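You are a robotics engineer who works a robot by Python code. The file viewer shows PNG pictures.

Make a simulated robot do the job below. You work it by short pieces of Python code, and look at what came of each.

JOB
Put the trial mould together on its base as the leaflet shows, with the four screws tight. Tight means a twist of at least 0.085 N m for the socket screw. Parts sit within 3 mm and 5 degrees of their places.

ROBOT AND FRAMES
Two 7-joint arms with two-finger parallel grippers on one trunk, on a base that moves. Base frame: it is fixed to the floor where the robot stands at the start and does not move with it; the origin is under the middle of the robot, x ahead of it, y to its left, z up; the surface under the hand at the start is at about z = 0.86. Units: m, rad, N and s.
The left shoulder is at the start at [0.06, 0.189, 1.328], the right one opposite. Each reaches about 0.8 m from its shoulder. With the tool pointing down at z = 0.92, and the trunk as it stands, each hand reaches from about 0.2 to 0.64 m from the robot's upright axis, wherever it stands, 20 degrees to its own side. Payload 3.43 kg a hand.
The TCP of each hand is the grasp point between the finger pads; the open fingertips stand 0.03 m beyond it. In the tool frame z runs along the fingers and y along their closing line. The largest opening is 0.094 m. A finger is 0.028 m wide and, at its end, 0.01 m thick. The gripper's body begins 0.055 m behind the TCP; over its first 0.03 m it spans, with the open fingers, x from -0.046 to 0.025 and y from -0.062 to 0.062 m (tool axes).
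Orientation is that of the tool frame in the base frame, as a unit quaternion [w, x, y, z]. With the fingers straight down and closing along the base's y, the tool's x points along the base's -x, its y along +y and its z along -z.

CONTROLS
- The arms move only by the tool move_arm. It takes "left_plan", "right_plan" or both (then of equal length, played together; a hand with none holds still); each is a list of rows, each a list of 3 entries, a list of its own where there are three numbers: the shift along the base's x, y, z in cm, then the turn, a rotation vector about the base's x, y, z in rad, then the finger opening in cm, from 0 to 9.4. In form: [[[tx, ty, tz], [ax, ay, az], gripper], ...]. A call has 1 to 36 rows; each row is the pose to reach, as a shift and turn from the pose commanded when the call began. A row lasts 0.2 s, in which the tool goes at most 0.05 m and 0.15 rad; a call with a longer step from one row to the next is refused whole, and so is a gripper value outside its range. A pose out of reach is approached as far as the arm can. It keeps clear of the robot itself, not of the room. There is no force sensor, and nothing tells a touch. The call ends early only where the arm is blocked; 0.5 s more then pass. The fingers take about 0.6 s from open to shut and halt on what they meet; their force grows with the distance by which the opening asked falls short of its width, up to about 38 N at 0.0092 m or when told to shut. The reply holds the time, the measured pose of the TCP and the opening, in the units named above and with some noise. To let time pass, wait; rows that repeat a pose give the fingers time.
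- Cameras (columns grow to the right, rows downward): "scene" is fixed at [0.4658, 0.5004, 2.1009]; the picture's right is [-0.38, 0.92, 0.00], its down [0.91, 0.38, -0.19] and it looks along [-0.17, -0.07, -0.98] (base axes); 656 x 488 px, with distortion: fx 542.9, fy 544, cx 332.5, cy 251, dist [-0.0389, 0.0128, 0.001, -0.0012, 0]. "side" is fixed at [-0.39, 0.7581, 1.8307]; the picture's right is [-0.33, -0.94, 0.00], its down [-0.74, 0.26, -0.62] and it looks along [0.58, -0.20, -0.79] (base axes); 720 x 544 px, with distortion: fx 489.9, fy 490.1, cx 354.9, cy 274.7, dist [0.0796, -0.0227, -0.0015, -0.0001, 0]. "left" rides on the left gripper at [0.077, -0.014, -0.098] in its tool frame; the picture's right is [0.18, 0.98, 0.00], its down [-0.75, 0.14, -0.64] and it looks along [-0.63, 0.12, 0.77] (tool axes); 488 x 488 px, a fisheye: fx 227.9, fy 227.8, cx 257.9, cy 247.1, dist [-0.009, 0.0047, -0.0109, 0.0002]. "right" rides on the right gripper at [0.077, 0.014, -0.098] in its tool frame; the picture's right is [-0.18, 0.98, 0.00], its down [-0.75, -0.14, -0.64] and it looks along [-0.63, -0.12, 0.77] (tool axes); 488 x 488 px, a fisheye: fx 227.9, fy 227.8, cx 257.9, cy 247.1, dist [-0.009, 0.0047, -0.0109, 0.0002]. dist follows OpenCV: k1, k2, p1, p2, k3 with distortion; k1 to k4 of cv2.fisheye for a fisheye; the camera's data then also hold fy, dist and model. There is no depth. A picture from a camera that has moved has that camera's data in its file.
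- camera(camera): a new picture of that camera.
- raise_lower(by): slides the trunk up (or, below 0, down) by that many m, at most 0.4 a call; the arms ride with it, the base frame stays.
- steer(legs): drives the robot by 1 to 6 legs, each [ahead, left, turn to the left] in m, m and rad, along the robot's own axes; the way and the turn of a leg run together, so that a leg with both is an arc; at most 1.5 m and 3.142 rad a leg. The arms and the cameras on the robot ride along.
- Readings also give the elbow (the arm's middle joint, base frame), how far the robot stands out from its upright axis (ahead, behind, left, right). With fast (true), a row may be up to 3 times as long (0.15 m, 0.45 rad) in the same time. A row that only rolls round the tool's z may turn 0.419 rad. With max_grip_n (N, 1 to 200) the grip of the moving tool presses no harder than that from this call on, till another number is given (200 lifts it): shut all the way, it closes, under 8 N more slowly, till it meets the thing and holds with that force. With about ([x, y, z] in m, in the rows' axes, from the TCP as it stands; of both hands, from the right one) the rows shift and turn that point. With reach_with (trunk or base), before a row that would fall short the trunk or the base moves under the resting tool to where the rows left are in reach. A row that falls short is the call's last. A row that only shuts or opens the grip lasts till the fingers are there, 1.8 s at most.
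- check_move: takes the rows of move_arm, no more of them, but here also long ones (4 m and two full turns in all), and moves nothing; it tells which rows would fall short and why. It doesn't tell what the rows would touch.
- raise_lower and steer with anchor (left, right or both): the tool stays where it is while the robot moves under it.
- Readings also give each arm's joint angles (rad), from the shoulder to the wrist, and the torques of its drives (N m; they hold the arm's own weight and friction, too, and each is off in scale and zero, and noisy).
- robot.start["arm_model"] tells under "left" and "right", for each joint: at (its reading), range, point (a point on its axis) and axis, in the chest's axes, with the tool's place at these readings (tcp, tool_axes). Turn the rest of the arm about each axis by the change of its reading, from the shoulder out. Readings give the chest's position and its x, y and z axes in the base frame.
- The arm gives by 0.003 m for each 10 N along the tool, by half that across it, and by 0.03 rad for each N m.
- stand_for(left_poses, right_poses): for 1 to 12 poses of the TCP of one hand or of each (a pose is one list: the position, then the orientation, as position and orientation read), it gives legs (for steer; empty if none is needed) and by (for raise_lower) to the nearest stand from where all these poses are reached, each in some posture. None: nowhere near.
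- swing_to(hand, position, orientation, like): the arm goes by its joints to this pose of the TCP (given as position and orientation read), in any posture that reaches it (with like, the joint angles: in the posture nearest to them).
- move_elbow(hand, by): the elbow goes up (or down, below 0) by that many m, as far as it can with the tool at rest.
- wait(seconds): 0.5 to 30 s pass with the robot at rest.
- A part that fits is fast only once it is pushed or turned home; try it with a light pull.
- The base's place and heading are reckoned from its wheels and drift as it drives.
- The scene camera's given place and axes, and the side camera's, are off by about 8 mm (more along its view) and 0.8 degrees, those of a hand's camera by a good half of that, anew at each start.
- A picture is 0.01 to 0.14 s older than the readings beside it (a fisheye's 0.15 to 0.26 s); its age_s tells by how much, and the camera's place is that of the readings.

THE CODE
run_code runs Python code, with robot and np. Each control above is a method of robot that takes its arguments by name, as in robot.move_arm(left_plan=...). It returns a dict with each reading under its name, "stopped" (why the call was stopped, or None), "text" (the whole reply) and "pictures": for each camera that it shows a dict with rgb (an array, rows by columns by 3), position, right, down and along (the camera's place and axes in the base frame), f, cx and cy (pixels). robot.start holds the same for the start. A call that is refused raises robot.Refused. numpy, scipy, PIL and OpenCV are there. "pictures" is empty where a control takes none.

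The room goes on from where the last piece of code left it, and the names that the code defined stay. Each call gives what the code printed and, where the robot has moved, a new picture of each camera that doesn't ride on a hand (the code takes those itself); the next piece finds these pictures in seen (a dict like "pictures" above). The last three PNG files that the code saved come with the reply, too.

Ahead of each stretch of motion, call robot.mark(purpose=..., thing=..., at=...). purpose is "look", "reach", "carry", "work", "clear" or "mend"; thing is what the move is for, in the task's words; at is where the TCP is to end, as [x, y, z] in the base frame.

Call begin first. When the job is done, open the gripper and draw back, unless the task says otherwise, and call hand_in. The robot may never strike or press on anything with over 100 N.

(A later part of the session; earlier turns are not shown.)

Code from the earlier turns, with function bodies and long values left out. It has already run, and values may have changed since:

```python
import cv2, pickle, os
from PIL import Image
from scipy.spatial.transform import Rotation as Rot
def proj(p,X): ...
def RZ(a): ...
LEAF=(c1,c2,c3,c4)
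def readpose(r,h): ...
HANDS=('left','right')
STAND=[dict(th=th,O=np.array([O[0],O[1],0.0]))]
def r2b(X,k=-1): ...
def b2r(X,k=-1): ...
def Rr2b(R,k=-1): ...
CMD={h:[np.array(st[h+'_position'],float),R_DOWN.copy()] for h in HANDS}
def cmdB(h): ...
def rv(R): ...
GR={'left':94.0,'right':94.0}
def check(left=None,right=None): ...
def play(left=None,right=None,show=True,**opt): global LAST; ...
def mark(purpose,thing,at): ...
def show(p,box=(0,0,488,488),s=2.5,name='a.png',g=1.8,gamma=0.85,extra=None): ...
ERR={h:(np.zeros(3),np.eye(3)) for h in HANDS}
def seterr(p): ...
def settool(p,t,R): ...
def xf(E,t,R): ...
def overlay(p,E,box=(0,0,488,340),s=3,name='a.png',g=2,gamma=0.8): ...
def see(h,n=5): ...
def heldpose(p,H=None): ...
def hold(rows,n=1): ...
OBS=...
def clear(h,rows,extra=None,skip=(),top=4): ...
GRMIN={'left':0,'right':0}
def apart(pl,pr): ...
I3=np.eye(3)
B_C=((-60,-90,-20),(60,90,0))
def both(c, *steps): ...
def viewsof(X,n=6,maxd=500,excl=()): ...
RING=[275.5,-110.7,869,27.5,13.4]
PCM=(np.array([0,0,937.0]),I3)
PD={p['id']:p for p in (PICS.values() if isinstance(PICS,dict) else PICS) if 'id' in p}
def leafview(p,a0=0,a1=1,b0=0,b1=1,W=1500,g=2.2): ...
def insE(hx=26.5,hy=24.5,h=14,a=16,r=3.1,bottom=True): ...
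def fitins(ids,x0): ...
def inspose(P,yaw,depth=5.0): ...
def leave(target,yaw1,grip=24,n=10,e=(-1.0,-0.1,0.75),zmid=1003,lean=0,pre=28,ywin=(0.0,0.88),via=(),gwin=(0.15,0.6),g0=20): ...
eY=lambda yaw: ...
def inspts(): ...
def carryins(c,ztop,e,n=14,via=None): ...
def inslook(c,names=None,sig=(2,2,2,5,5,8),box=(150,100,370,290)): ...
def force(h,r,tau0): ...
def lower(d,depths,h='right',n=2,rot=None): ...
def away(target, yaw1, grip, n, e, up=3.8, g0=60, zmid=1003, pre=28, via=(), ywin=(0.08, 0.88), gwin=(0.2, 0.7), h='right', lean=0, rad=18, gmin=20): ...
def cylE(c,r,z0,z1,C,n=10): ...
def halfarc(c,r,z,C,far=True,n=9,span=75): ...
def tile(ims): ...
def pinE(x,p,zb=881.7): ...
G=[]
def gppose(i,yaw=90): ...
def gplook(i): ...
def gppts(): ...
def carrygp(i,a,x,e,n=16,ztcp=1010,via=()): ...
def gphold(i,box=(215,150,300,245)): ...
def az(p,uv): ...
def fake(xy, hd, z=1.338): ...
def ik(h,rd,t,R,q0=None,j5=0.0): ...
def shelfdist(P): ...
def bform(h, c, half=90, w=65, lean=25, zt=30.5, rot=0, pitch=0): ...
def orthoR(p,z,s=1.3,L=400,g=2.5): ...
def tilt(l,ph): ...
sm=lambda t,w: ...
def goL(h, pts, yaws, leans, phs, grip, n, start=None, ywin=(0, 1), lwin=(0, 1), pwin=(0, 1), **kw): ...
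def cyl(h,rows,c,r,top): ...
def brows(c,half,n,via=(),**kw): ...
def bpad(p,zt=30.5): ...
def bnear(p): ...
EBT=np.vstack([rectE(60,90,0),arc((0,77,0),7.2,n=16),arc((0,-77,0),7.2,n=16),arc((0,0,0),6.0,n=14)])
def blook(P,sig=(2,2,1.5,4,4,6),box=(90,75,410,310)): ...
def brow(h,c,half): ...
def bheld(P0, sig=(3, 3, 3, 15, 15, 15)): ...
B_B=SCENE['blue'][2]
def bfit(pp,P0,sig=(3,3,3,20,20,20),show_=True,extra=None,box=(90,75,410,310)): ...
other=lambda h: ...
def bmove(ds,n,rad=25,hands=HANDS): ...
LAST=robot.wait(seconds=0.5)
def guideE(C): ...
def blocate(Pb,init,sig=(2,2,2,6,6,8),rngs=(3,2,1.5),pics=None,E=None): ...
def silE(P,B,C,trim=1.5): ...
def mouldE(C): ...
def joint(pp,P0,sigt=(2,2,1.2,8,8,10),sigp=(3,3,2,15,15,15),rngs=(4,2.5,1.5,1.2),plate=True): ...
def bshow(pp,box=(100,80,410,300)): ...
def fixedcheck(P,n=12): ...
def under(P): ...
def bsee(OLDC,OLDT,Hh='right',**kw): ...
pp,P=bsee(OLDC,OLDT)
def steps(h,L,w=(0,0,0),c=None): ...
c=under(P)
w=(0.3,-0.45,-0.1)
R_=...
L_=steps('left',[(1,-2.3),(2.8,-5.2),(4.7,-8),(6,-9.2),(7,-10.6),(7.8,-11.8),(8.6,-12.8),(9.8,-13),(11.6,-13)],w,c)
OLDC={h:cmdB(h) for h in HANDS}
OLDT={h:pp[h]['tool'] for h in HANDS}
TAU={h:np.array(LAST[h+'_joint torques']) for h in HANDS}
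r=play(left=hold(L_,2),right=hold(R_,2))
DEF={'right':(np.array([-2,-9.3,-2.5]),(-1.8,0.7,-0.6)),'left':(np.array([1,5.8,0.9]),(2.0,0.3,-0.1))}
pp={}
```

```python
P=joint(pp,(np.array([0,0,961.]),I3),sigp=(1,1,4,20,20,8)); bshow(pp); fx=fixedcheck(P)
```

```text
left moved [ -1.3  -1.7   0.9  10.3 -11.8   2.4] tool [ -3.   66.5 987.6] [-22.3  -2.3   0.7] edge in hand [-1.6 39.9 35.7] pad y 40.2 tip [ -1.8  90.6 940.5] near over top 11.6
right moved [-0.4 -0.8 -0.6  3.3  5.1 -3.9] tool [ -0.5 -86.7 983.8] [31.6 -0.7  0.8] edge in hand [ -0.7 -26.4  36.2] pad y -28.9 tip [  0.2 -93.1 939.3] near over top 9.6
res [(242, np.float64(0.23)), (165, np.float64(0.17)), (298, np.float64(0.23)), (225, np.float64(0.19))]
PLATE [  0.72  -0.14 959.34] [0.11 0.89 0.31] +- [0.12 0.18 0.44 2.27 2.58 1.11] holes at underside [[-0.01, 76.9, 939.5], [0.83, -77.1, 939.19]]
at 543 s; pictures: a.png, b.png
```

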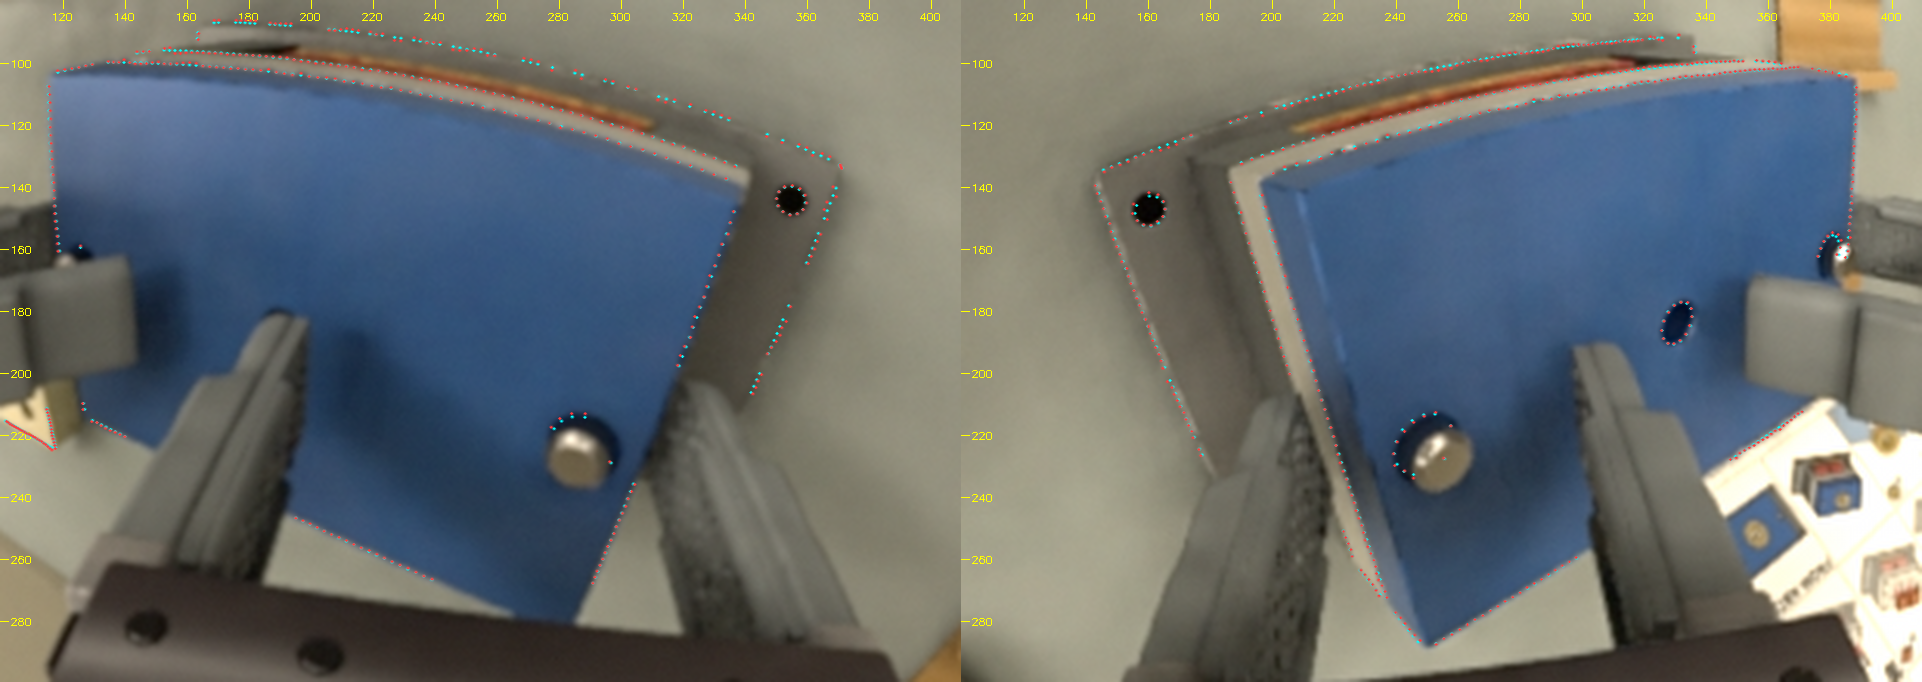

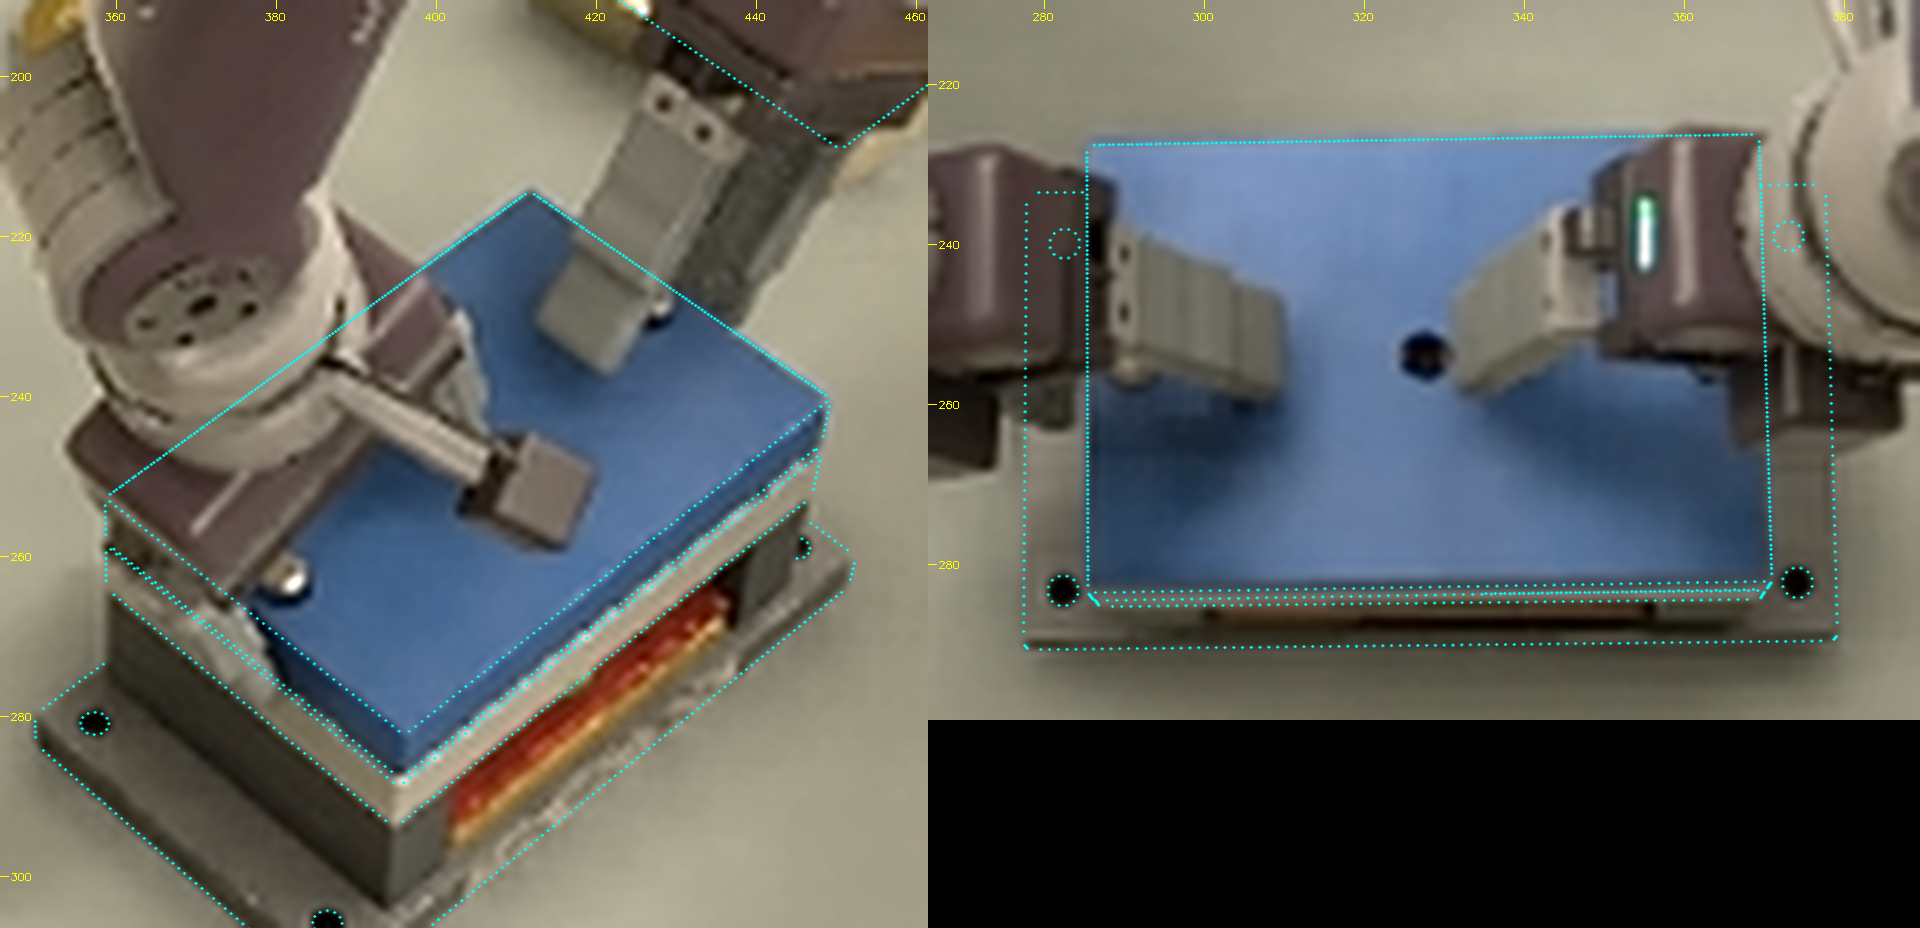

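```python
print(OBS); print(B_B,PCM,B_C,RING); print(G.keys() if hasattr(G,'keys') else G)
bshow(pp)
```

```text
{'table': ((-170, -645, 800), (390, 640, 858)), 'base': ((-65, -115, 858), (65, 115, np.float64(872.2064451097624))), 'rack': ((50, -440, 858), (190, -240, 882)), 'cradle': ((-141, -352, 858), (-84, -246, 876)), 'blue': ([-130.2, 410, 873], [-10.2, 590, 893]), 'ring': ((248, -139, 858), (304, -83, 869)), 'sprue': ((157, -408, 882), (183, -382, 897)), 'railL': ((-60, 64, np.float64(872.2064451097624)), (60, 90, np.float64(915.4064451097624))), 'railR': ((-60, -90, np.float64(872.2064451097624)), (60, -64, np.float64(915.4064451097624))), 'riserY': ((55, 240, 858), (165, 320, 873)), 'yellow': ((-58, -60, np.float64(872.2064451097624)), (58, 60, np.float64(880.2064451097624))), 'pin0': ((np.float64(13.5), np.float64(25.0), 880), (np.float64(18.5), np.float64(30.0), 943.5)), 'pin1': ((np.float64(-18.5), np.float64(25.0), 880), (np.float64(-13.5), np.float64(30.0), 943.5)), 'pin2': ((np.float64(13.5), np.float64(-30.0), 880), (np.float64(18.5), np.float64(-25.0), 943.5)), 'pin3': ((np.float64(-18.5), np.float64(-30.0), 880), (np.float64(-13.5), np.float64(-25.0), 943.5)), 'red': ((-58, -60, 880), (58, 60, 888.9)), 'core': ((-60, -90, 915), (60, 90, 937)), 'head0': ((42, -82, 937), (52, -72, 942.5)), 'head1': ([np.float64(-51.5), np.float64(-81.5), 937], [np.float64(-42.5), np.float64(-72.5), 942.5]), 'head2': ([np.float64(42.5), np.float64(72.5), 937], [np.float64(51.5), np.float64(81.5), 942.5]), 'head3': ([np.float64(-51.5), np.float64(72.5), 937], [np.float64(-42.5), np.float64(81.5), 942.5]), 'ins1': ([-27, -52.5, 937], [27, -2.5, 944]), 'ins2': ([-27, 2.5, 937], [27, 52.5, 944]), 'g0': ([-6.5, 70.5, 937], [6.5, 83.5, 966.5]), 'g1': ([-6.5, -83.5, 937], [6.5,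 -70.5, 966.5])}
((-60, -90, -20), (60, 90, 0)) (array([  0.,   0., 937.]), array([[1., 0., 0.],
       [0., 1., 0.],
       [0., 0., 1.]])) ((-60, -90, -20), (60, 90, 0)) [275.5, -110.7, 869, 27.5, 13.4]
[array([ 170.4624, -265.0451,    6.4855,  912.8176]), array([ 170.634 , -314.9398,    6.6299,  912.9062]), array([ 170.7334, -395.1799,   12.1287,  896.1209])]
at 543 s; pictures: a.png
```

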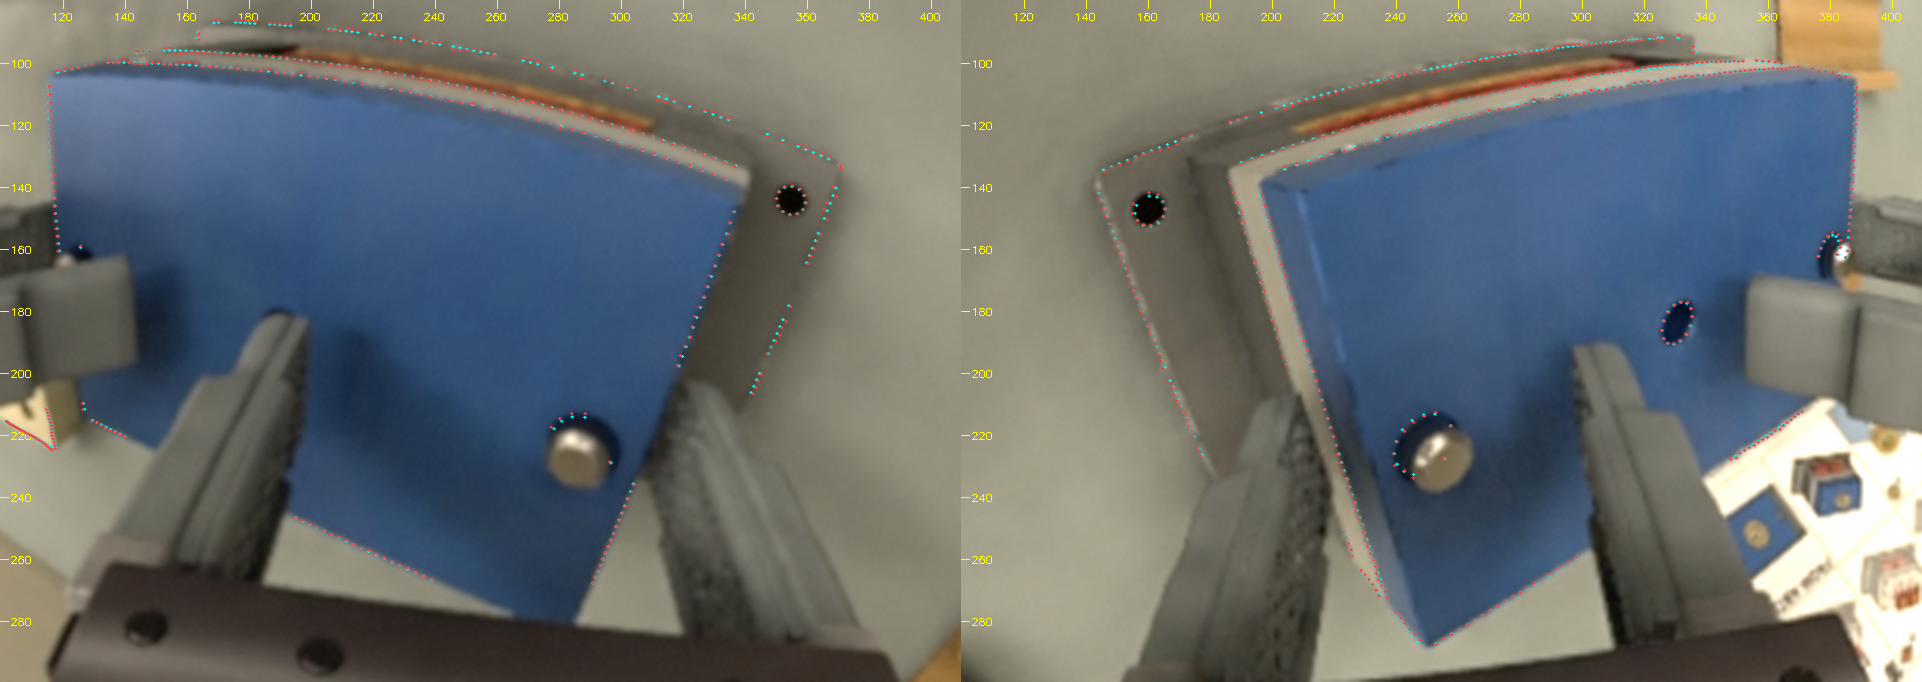

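```python
c=np.mean(LEAF,0); print(LEAF); 
c1,c2,c3,c4=LEAF
for a,b in((0.5,0.5),(0.3,0.85),(0.85,0.85)):
    X=(c1*(1-a)+c2*a)*(1-b)+(c4*(1-a)+c3*a)*b
    print(X.round(),viewsof(X,8))
import os; print(sorted(os.listdir('.')))
```

```text
(array([ 347.2705,  525.1381, 1117.5878]), array([ 344.246 ,  103.1398, 1121.0087]), array([196.2624, 102.6326, 857.9665]), array([196.4532, 524.3392, 857.804 ]))
[271. 314. 989.] []
[219. 398. 897.] [(124, 89), (125, 87), (142, 91), (179, 31), (183, 33), (188, 35), (233, 29), (402, 127)]
[219. 166. 897.] [(197, 31), (205, 35), (237, 186), (242, 29), (277, 77), (281, 27), (292, 48), (294, 50)]
['.link', '.mark', '.new', '.shown', 'a.png', 'b.png', 'c.png', 'left0.png', 'now.json', 'pics', 'printed.txt', 'right0.png', 'scene0.png', 'side0.png']
at 543 s; pictures: none, as the robot has not moved
```

```python
ims=[leafview(PD[i],W=950,g=1.3) for i in (29,31,35,27)]
Image.fromarray(tile([ims[:2],ims[2:]])).save('a.png')
```

```text
at 543 s; pictures: a.png
```

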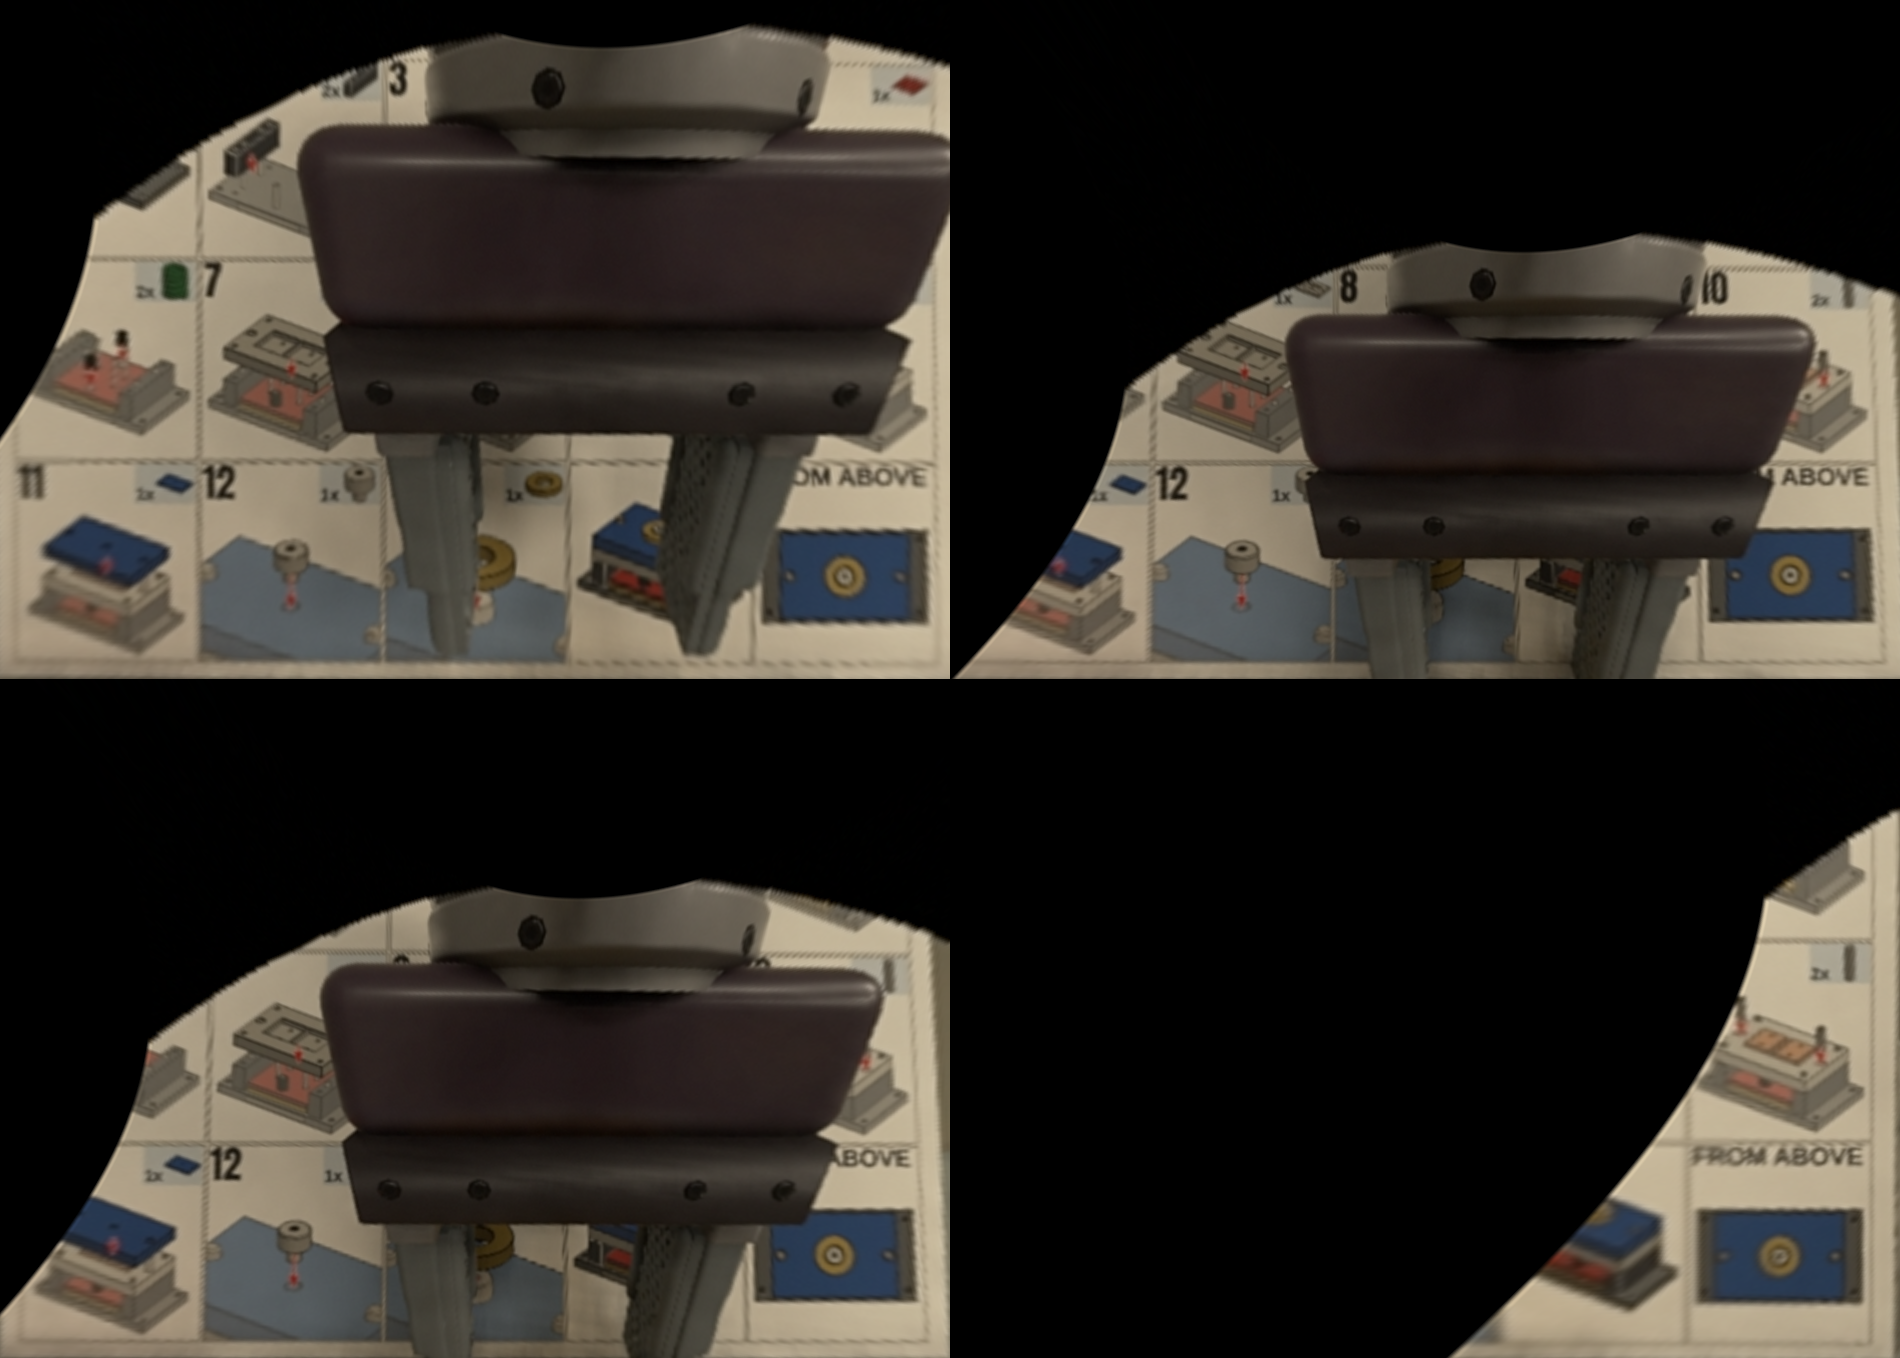

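```python
def lp(a,b): return (c1*(1-a)+c2*a)*(1-b)+(c4*(1-a)+c3*a)*b
for a,b in((0.1,0.85),(0.3,0.87),(0.5,0.87),(0.7,0.87)):
    print(a,viewsof(lp(a,b),12,700))
L=viewsof(lp(0.5,0.87),4,700)
ims=[[leafview(PD[i],0.0,1,0.66,1,W=1900,g=1.3)] for d,i in L[:3]]
Image.fromarray(tile(ims)).save('a.png')
```

```text
0.1 [(153, 81), (154, 83), (165, 91), (228, 79), (244, 35), (280, 93), (282, 29), (333, 37), (341, 78), (428, 127), (428, 130), (544, 14)]
0.3 [(127, 89), (128, 87), (146, 91), (181, 31), (184, 33), (190, 35), (236, 29), (269, 93), (401, 127), (402, 130), (480, 56), (488, 54)]
0.5 [(238, 81), (241, 83), (296, 79), (375, 78), (394, 43), (401, 41), (412, 39), (415, 115), (422, 56), (424, 113), (430, 54), (446, 62)]
0.7 [(307, 81), (311, 83), (319, 77), (320, 45), (329, 48), (330, 27), (331, 50), (335, 43), (343, 41), (355, 39), (355, 79), (359, 115)]
at 543 s; pictures: a.png
```

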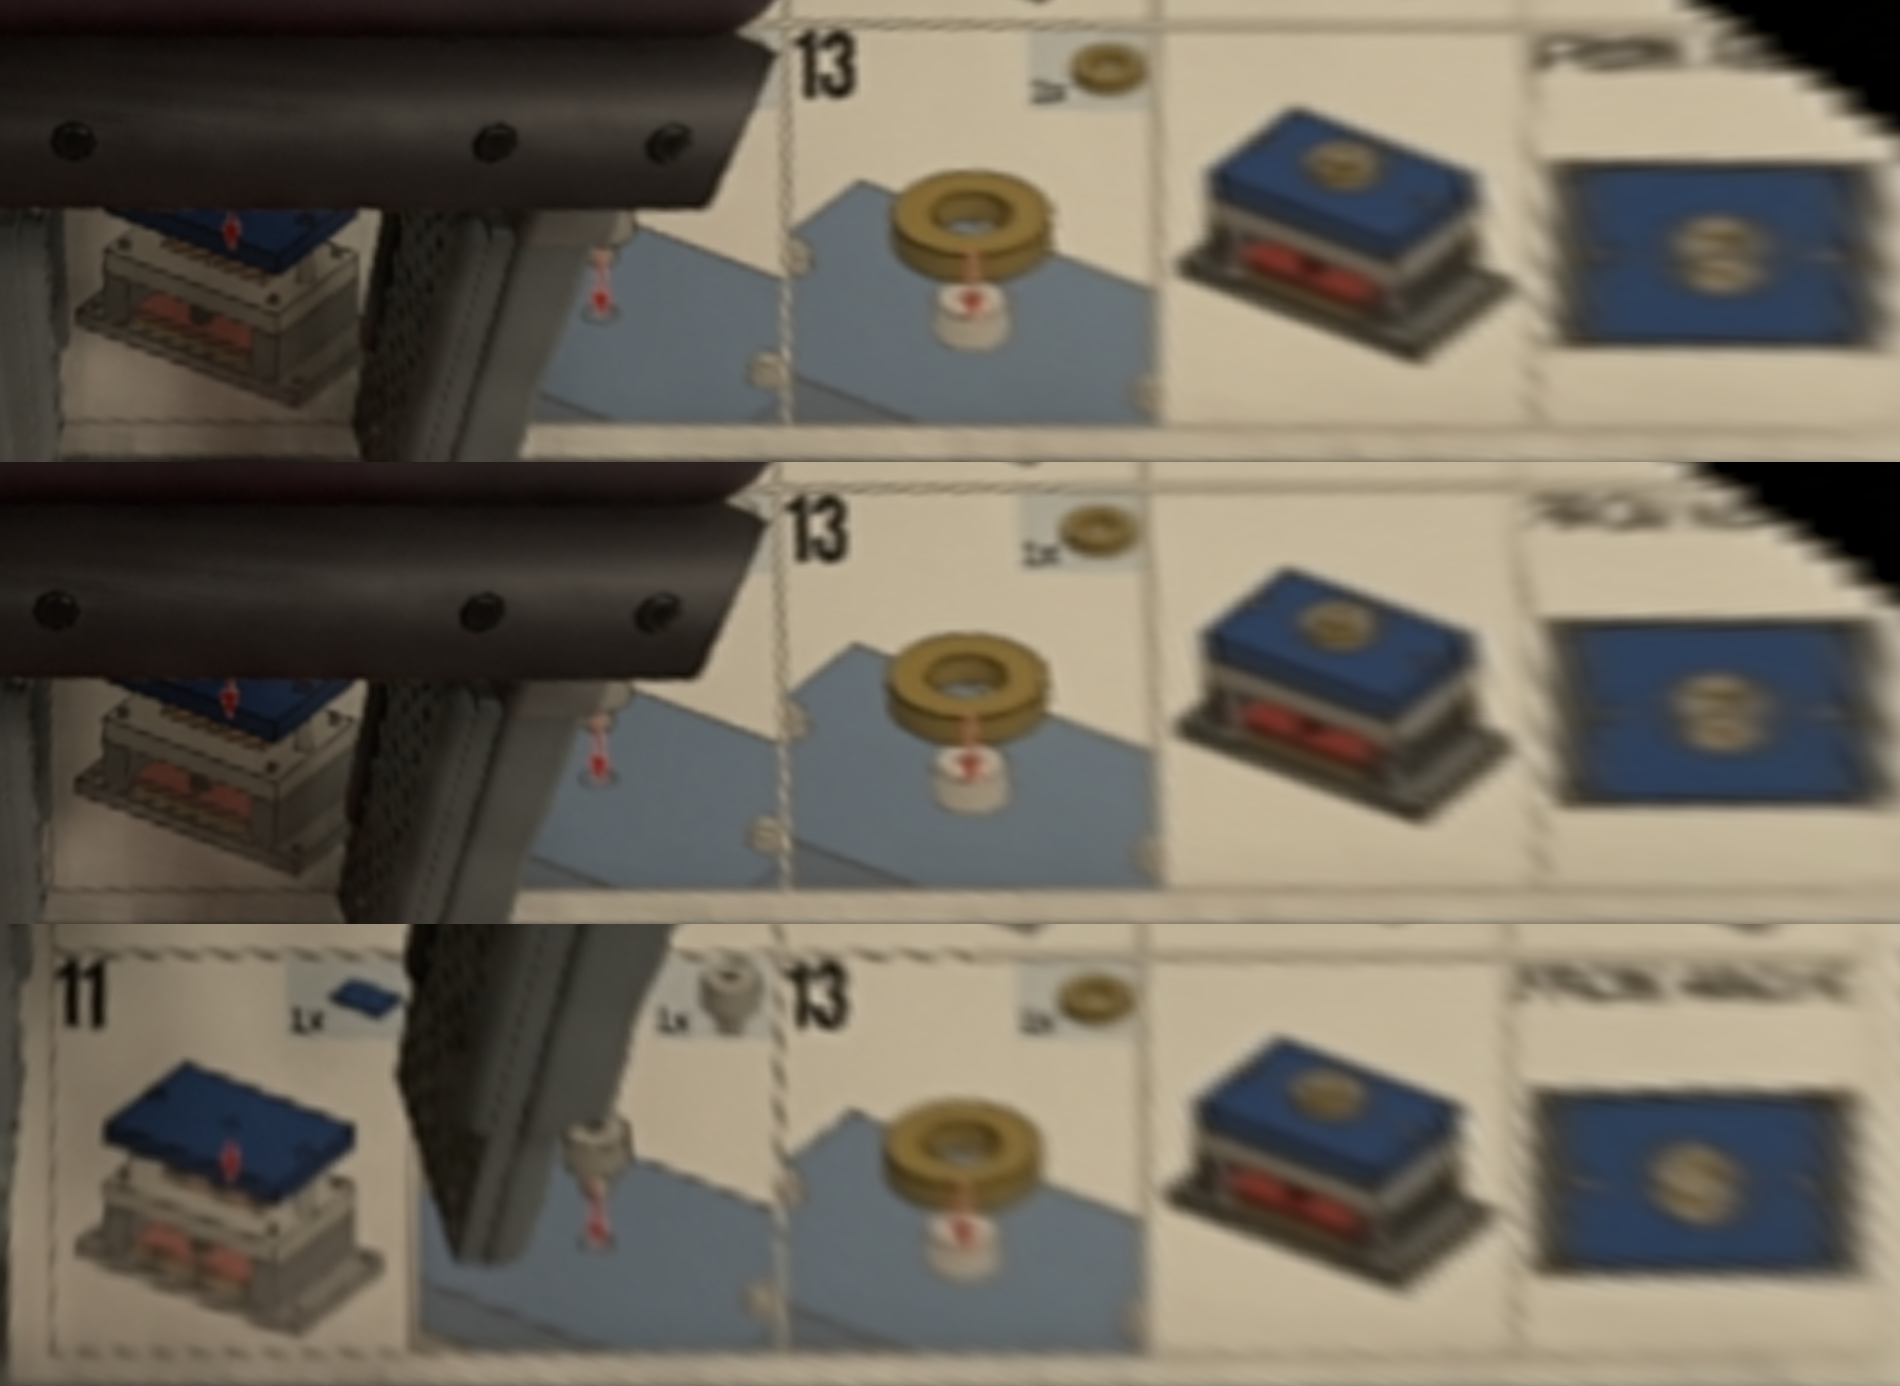

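```python
for h in HANDS:
    t,R=readpose(LAST,h); print(h,(r2b(t)-cmdB(h)[0]).round(1),np.degrees(rv(Rr2b(R)@cmdB(h)[1].T)).round(2), 'true-read',(pp[h]['tool'][0]-r2b(t)).round(1),np.degrees(rv(pp[h]['tool'][1]@Rr2b(R).T)).round(2))
print(LAST['text'])
```

```text
left [  1.8 -10.3  -1.4] [ 0.07 -0.   -0.2 ] true-read [-5.9  9.  -0.3] [-0.29  0.46 -0.16]
right [  0.6 -10.8  -0. ] [-0.12  0.02 -0.1 ] true-read [-4.5  6.3  0.1] [-0.31  1.54 -0.04]
time_s: 542.8
left_position: [0.2638, 0.4691, 0.9879]
left_orientation: [0.062, -0.204, 0.96, -0.182]
left_gripper_width: 0.0804
left_joint angles: [-0.126, 0.771, 0.794, 1.271, 0.773, 0.548, -1.103]
left_joint torques: [0.66, -16.41, -6.19, -1.56, 0.2, 0.4, 0.14]
left_elbow: [0.1434, 0.4518, 1.4294]
right_position: [0.3243, 0.3313, 0.9837]
right_orientation: [-0.037, -0.204, 0.939, 0.273]
right_gripper_width: 0.0563
right_joint angles: [-0.169, 0.251, 1.56, 1.33, 2.33, 0.56, -1.653]
right_joint torques: [-0.66, -7.43, -6.72, -1.31, -0.19, 0.47, -0.02]
right_elbow: [0.3401, 0.1988, 1.4262]
left joints allow a turn about the tool's z of: [2.094, -4.189]
right joints allow a turn about the tool's z of: [4.887, -1.396]
trunk travel left (down, up): [-0.915, 0.075]
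robot x, y, heading: [0.0709, 0.1005, 0.935]
stands out: [0.497, 0.25, 0.262, 0.264]
chest position: [0.0748, 0.098, 1.3471]
chest axes: [[0.5945, 0.8041, -0.0016], [-0.8041, 0.5945, -0.0001], [0.0009, 0.0014, 1.0]]
at 543 s; pictures: none, as the robot has not moved
```

```python
for h in HANDS:
    CMD[h]=[CMD[h][0]+(b2r([1.2,-10.5,0])-b2r([0,0,0])),CMD[h][1]]; pp[h]['cmd']=(CMD[h][0].copy(),CMD[h][1].copy())
S_=STAND[-1]; S_['O']=S_['O']-RZ(S_['th'])@np.array([-4.7,7.6,0])/1000
for h in HANDS: seterr(pp[h]); print(h,ERR[h][0].round(1),np.degrees(rv(ERR[h][1])).round(2))
OLDC={h:cmdB(h) for h in HANDS}; OLDT={h:pp[h]['tool'] for h in HANDS}
OBS['blue']=((-60,-90,937),(60,90,959.3))
pl=steps('left',[(4,-1),(4.5,-8),(4.5,-12.5),(4.5,-14.6)],c=np.zeros(3)); pr=steps('right',[(-2,-1),(-2.5,-6.5),(-2.5,-10.5),(-2.5,-12.6)],c=np.zeros(3))
GRMIN['left']=80; GRMIN['right']=56
clear('left',pl,top=6); clear('right',pr,top=6); apart(pl,pr); check(pl,pr)
```

```text
left [-0.7  1.6 -1.7] [-0.22  0.46 -0.35]
right [-0.4 -1.6  0.1] [-0.44  1.56 -0.14]
left 4 rows; nearest: [('blue', (-3.5, 3)), ('core', (3.1, 0)), ('g0', (8.2, 0)), ('railL', (11.1, 3)), ('ins2', (11.8, 3)), ('pin1', (13.1, 3))]
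right 4 rows; nearest: [('blue', (-3.0, 3)), ('core', (3.9, 0)), ('g1', (9.5, 0)), ('ins1', (12.3, 3)), ('railR', (12.6, 3)), ('pin3', (20.0, 3))]
hands apart 45.1 0
every row is in reach
at 543 s; pictures: scene, side
```

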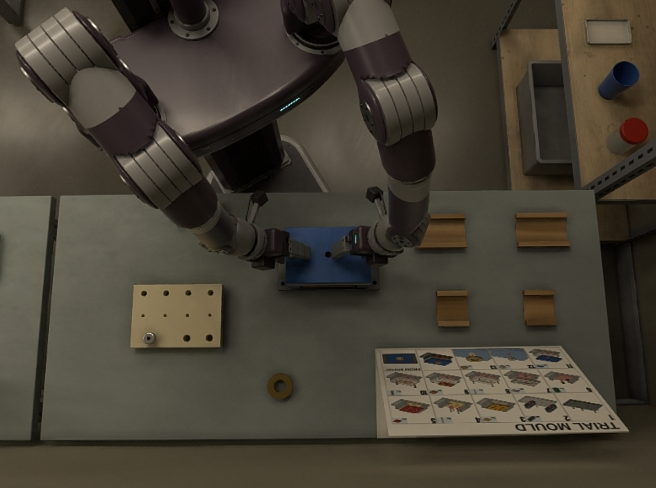

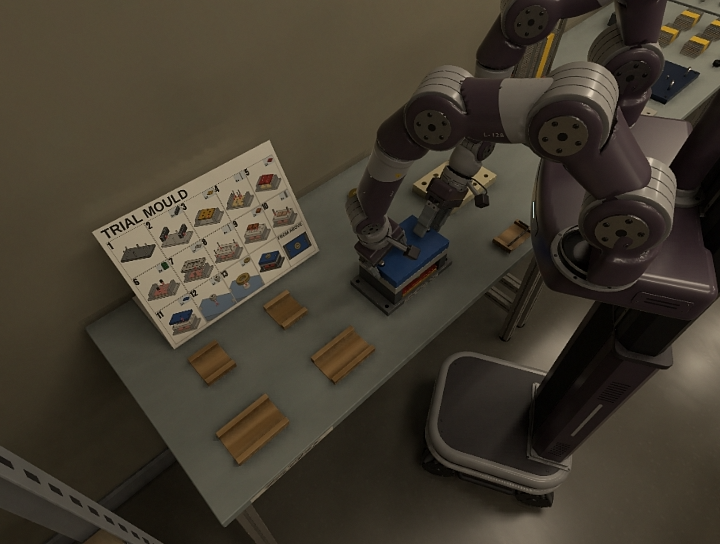

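```python
mark('work','blue plate',pr[-1][0]); tau={h:np.array(LAST[h+'_joint torques']) for h in HANDS}; ZR={h:r2b(readpose(LAST,h)[0]) for h in HANDS}
r=play(hold(pl,2),hold(pr,2))
for h in HANDS: print(h,force(h,r,tau[h]),(r2b(readpose(r,h)[0])-ZR[h]).round(1))
pp2={}
for h in HANDS:
    p=see(h); settool(p,OLDT[h][0]+r2b(readpose(r,h)[0])-ZR[h],OLDT[h][1]); pp2[h]=p
P2=joint(pp2,P); bshow(pp2)
```

```text
left B [ -1.2  70.7 976.5] err [1.2 1.3 1.8] rot [-0.5   0.13 -0.1 ] grip 80.7 q [-0.11  0.82  0.78  1.23  0.77  0.56 -1.11] tau [0.22, -12.56, -4.94, -1.19, -0.17, -0.25, 0.09]
right B [  0.5 -88.  975.7] err [ 0.6 -0.4  4.6] rot [ 0.49  0.12 -0.04] grip 56.8 q [-0.15  0.3   1.57  1.29  2.32  0.58 -1.67] tau [-0.75, -4.98, -4.88, -0.82, -0.26, -0.34, -0.03]
t 544.0 stopped None chest z 1.3475
left [  2.5  -0.6 -11.5] [  0.7   5.6 -11.4]
right [ 0.4  1.3 -9.8] [ 1.2 -2.6 -8. ]
left moved [-0.7 -2.   0.3 -0.6 -6.8  2.2] tool [ -3.   70.  976.6] [-22.3  -2.7   0.7] edge in hand [-1.3 31.1 26. ] pad y 40.3 tip [ -1.5  94.3 929.4] near over top -1.0
right moved [-0.8 -1.  -0.5 14.6 -2.8  0.9] tool [ -0.1 -90.3 975.4] [32.5 -0.8  0.8] edge in hand [  0.2 -19.   28.4] pad y -29.1 tip [  0.7 -96.3 930.6] near over top -0.0
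res [(308, np.float64(0.24)), (155, np.float64(0.15)), (305, np.float64(0.23)), (217, np.float64(0.2))]
PLATE [  0.51  -1.02 961.  ] [-0.13  1.86  0.3 ] +- [0.11 0.13 0.35 2.46 2.77 1.09] holes at underside [[-0.55, 75.93, 940.84], [0.26, -78.07, 941.19]]
at 544 s; pictures: scene, side, a.png
```

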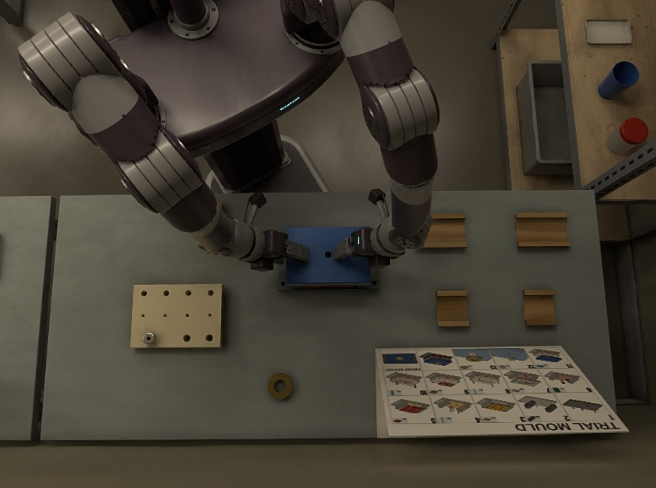

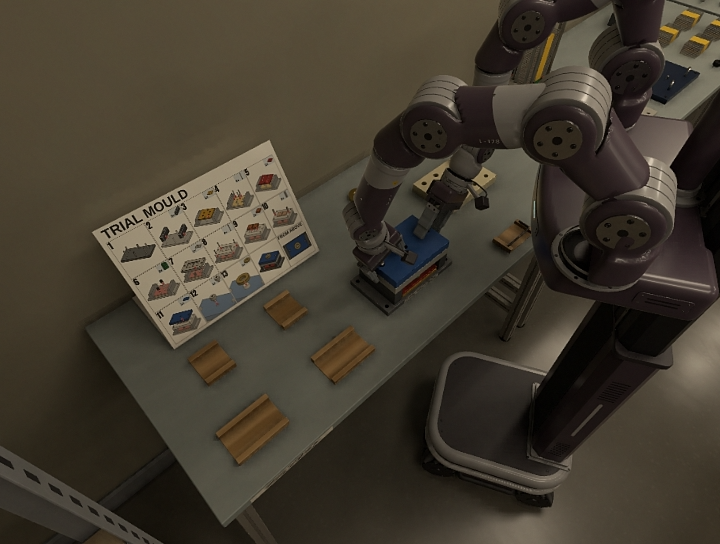

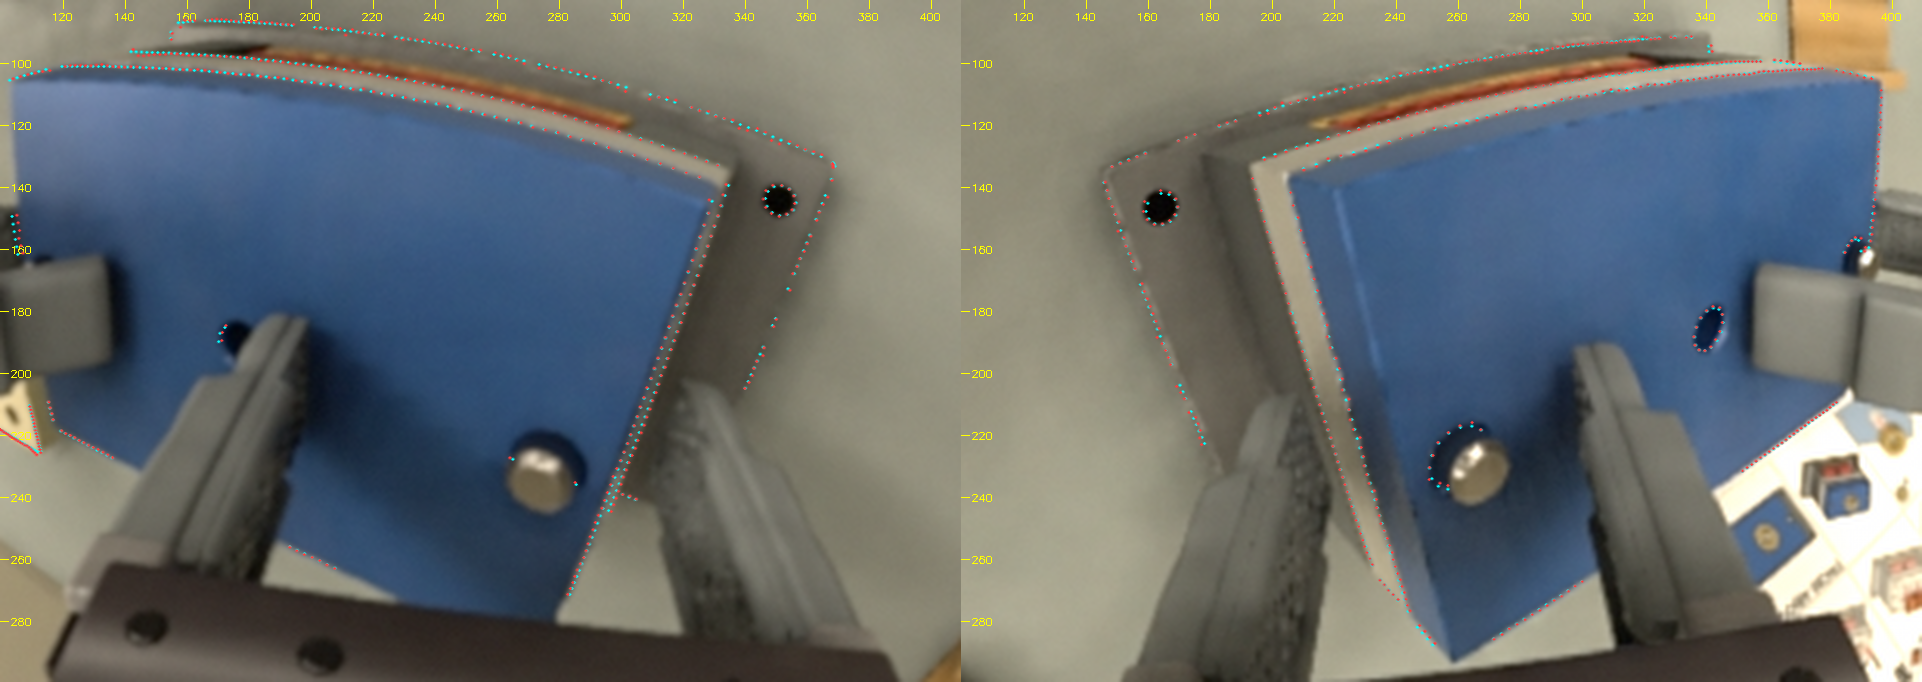

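```python
pR=pp2['right']; pL=pp2['left']
Image.fromarray(tile([[show(pR,(170,110,280,300),7,None,g=2.6),show(pR,(220,85,400,150),6,None,g=2.6)]])).save('a.png')
```

```text
at 544 s; pictures: a.png
```

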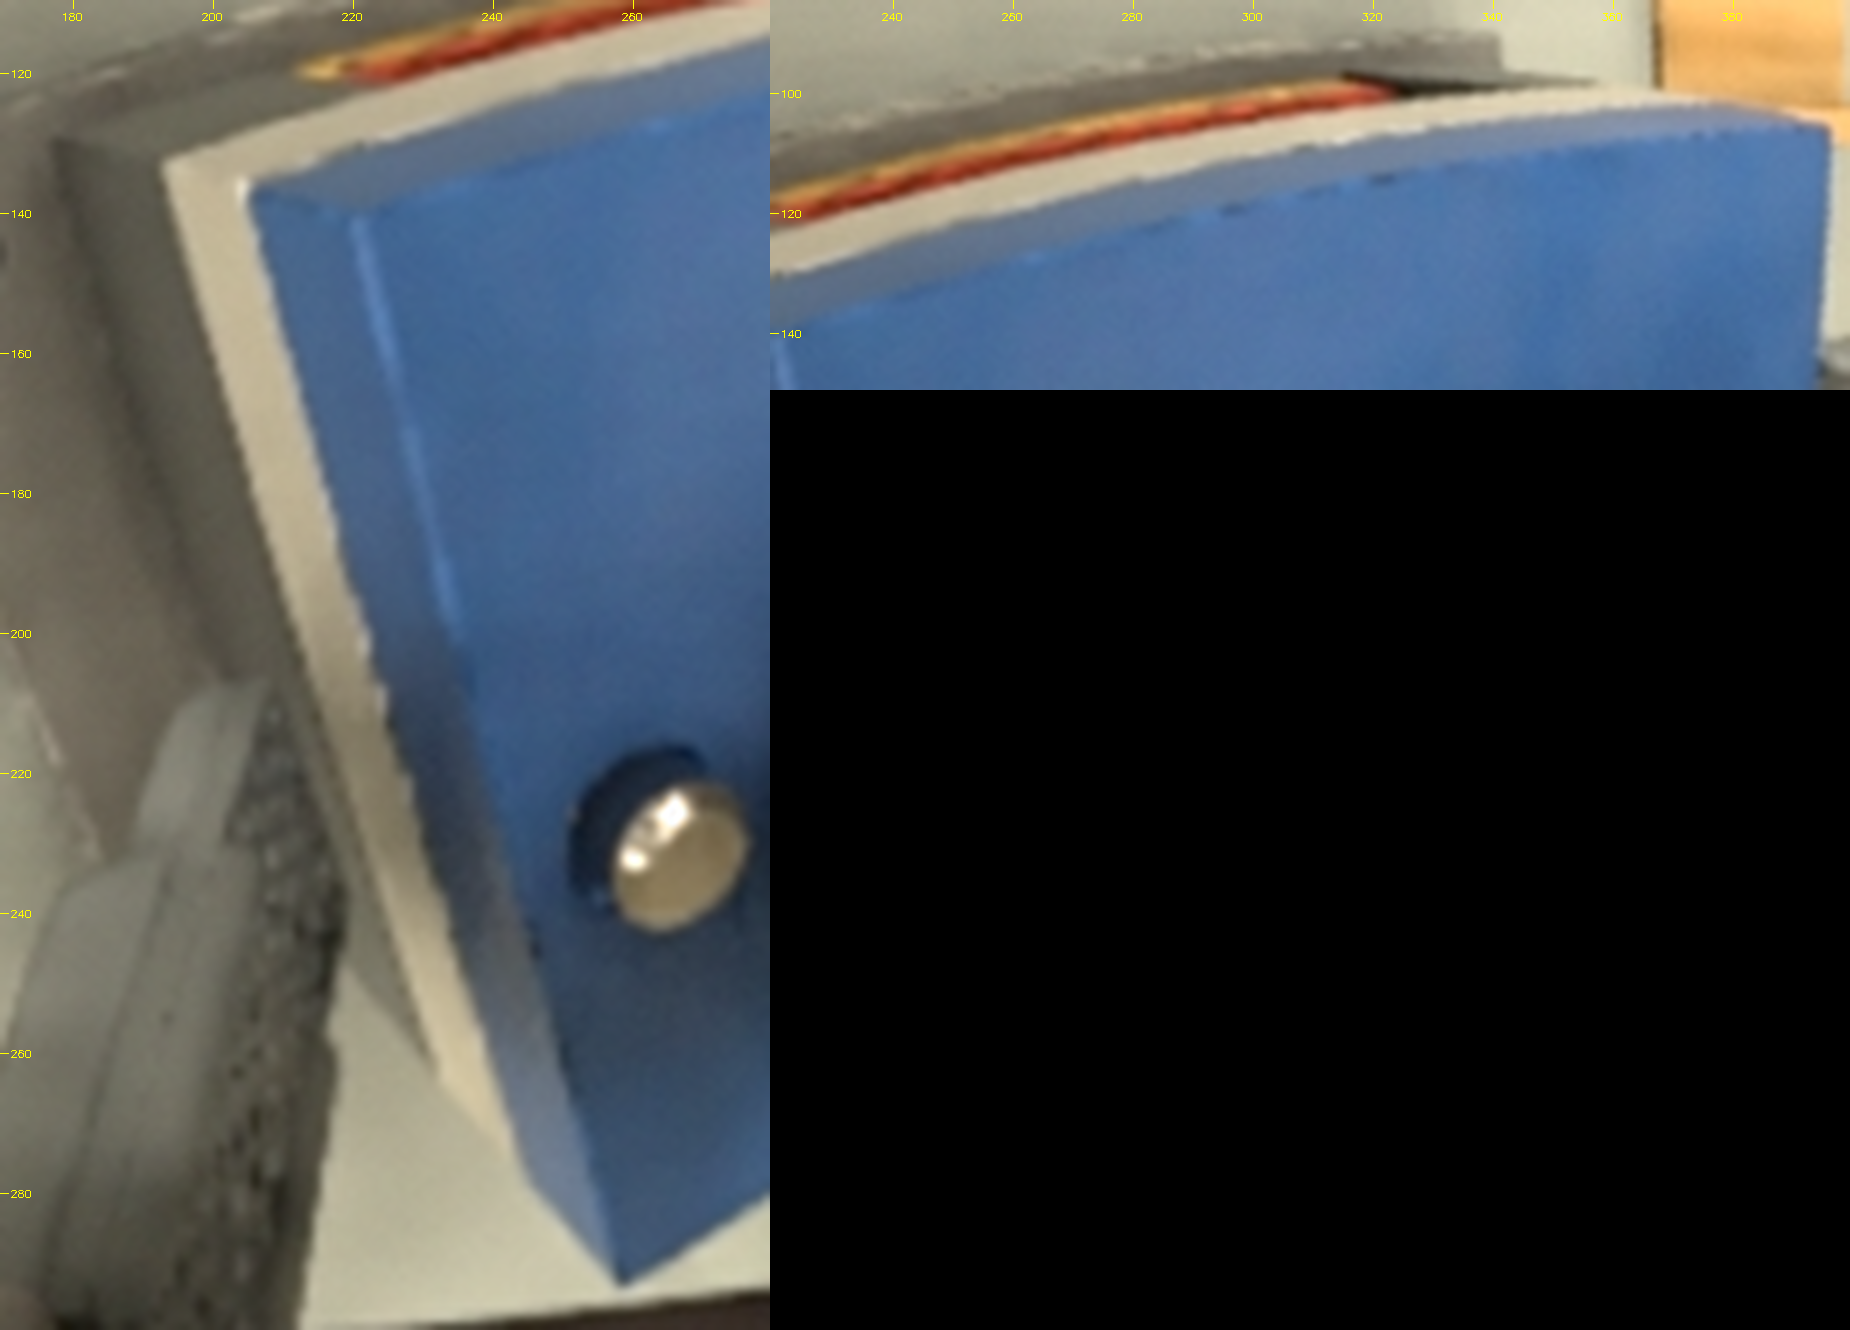

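```python
for p,cs in((pR,[(-60,-90),(60,-90),(-60,90)]),(pL,[(-60,90),(-60,-90)])):
    print(p['cam'],p['Cc'].round(1))
    for c in cs: print(c,{z:proj(p,np.array([*c,z],float))[0].round(1).tolist() for z in(872.2,915.4,917,937,940,957,960,962)})
def ticks(p,c,box,s,g=2.6):
    a=show(p,box,s,None,g=g)
    for z in(872.2,915.4,937,940,943,957,960,963):
        q=proj(p,np.array([*c,z],float))[0]; X=int((q[0]-box[0]+.5)*s); Y=int((q[1]-box[1]+.5)*s); cv2.circle(a,(X,Y),2,(255,0,0),-1); cv2.putText(a,'%g'%z,(X-10,Y+18+12*int(z in(940,960))),0,0.35,(255,255,0),1)
    return a
Image.fromarray(tile([[ticks(pR,(-60,-90),(170,115,240,160),14),ticks(pR,(60,-90),(220,250,280,300),14)],[ticks(pL,(-60,90),(295,120,365,165),14),ticks(pR,(-60,90),(345,85,405,125),14)]])).save('a.png')
```

```text
right [ -81.6 -130.7 1063.9]
(-60, -90) {872.2: [176.5, 129.9], 915.4: [191.6, 132.0], 917: [192.3, 132.1], 937: [202.6, 133.8], 940: [204.4, 134.1], 957: [216.1, 136.2], 960: [218.5, 136.7], 962: [220.2, 137.0]}
(60, -90) {872.2: [213.5, 241.6], 915.4: [232.2, 263.6], 917: [233.0, 264.5], 937: [243.9, 277.1], 940: [245.7, 279.1], 957: [256.5, 291.4], 960: [258.5, 293.7], 962: [259.9, 295.3]}
(-60, 90) {872.2: [328.1, 96.4], 915.4: [358.0, 99.0], 917: [359.2, 99.1], 937: [375.1, 101.3], 940: [377.5, 101.7], 957: [392.0, 104.2], 960: [394.7, 104.7], 962: [396.5, 105.1]}
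left [ -84.4   93.3 1073.5]
(-60, 90) {872.2: [339.6, 127.7], 915.4: [336.2, 134.3], 917: [336.1, 134.6], 937: [333.8, 139.1], 940: [333.4, 139.9], 957: [330.7, 145.1], 960: [330.2, 146.2], 962: [329.8, 147.0]}
(-60, -90) {872.2: [170.1, 91.6], 915.4: [140.7, 96.0], 917: [139.5, 96.2], 937: [123.5, 99.4], 940: [120.9, 100.0], 957: [105.8, 103.7], 960: [103.1, 104.5], 962: [101.2, 105.0]}
at 544 s; pictures: a.png
```

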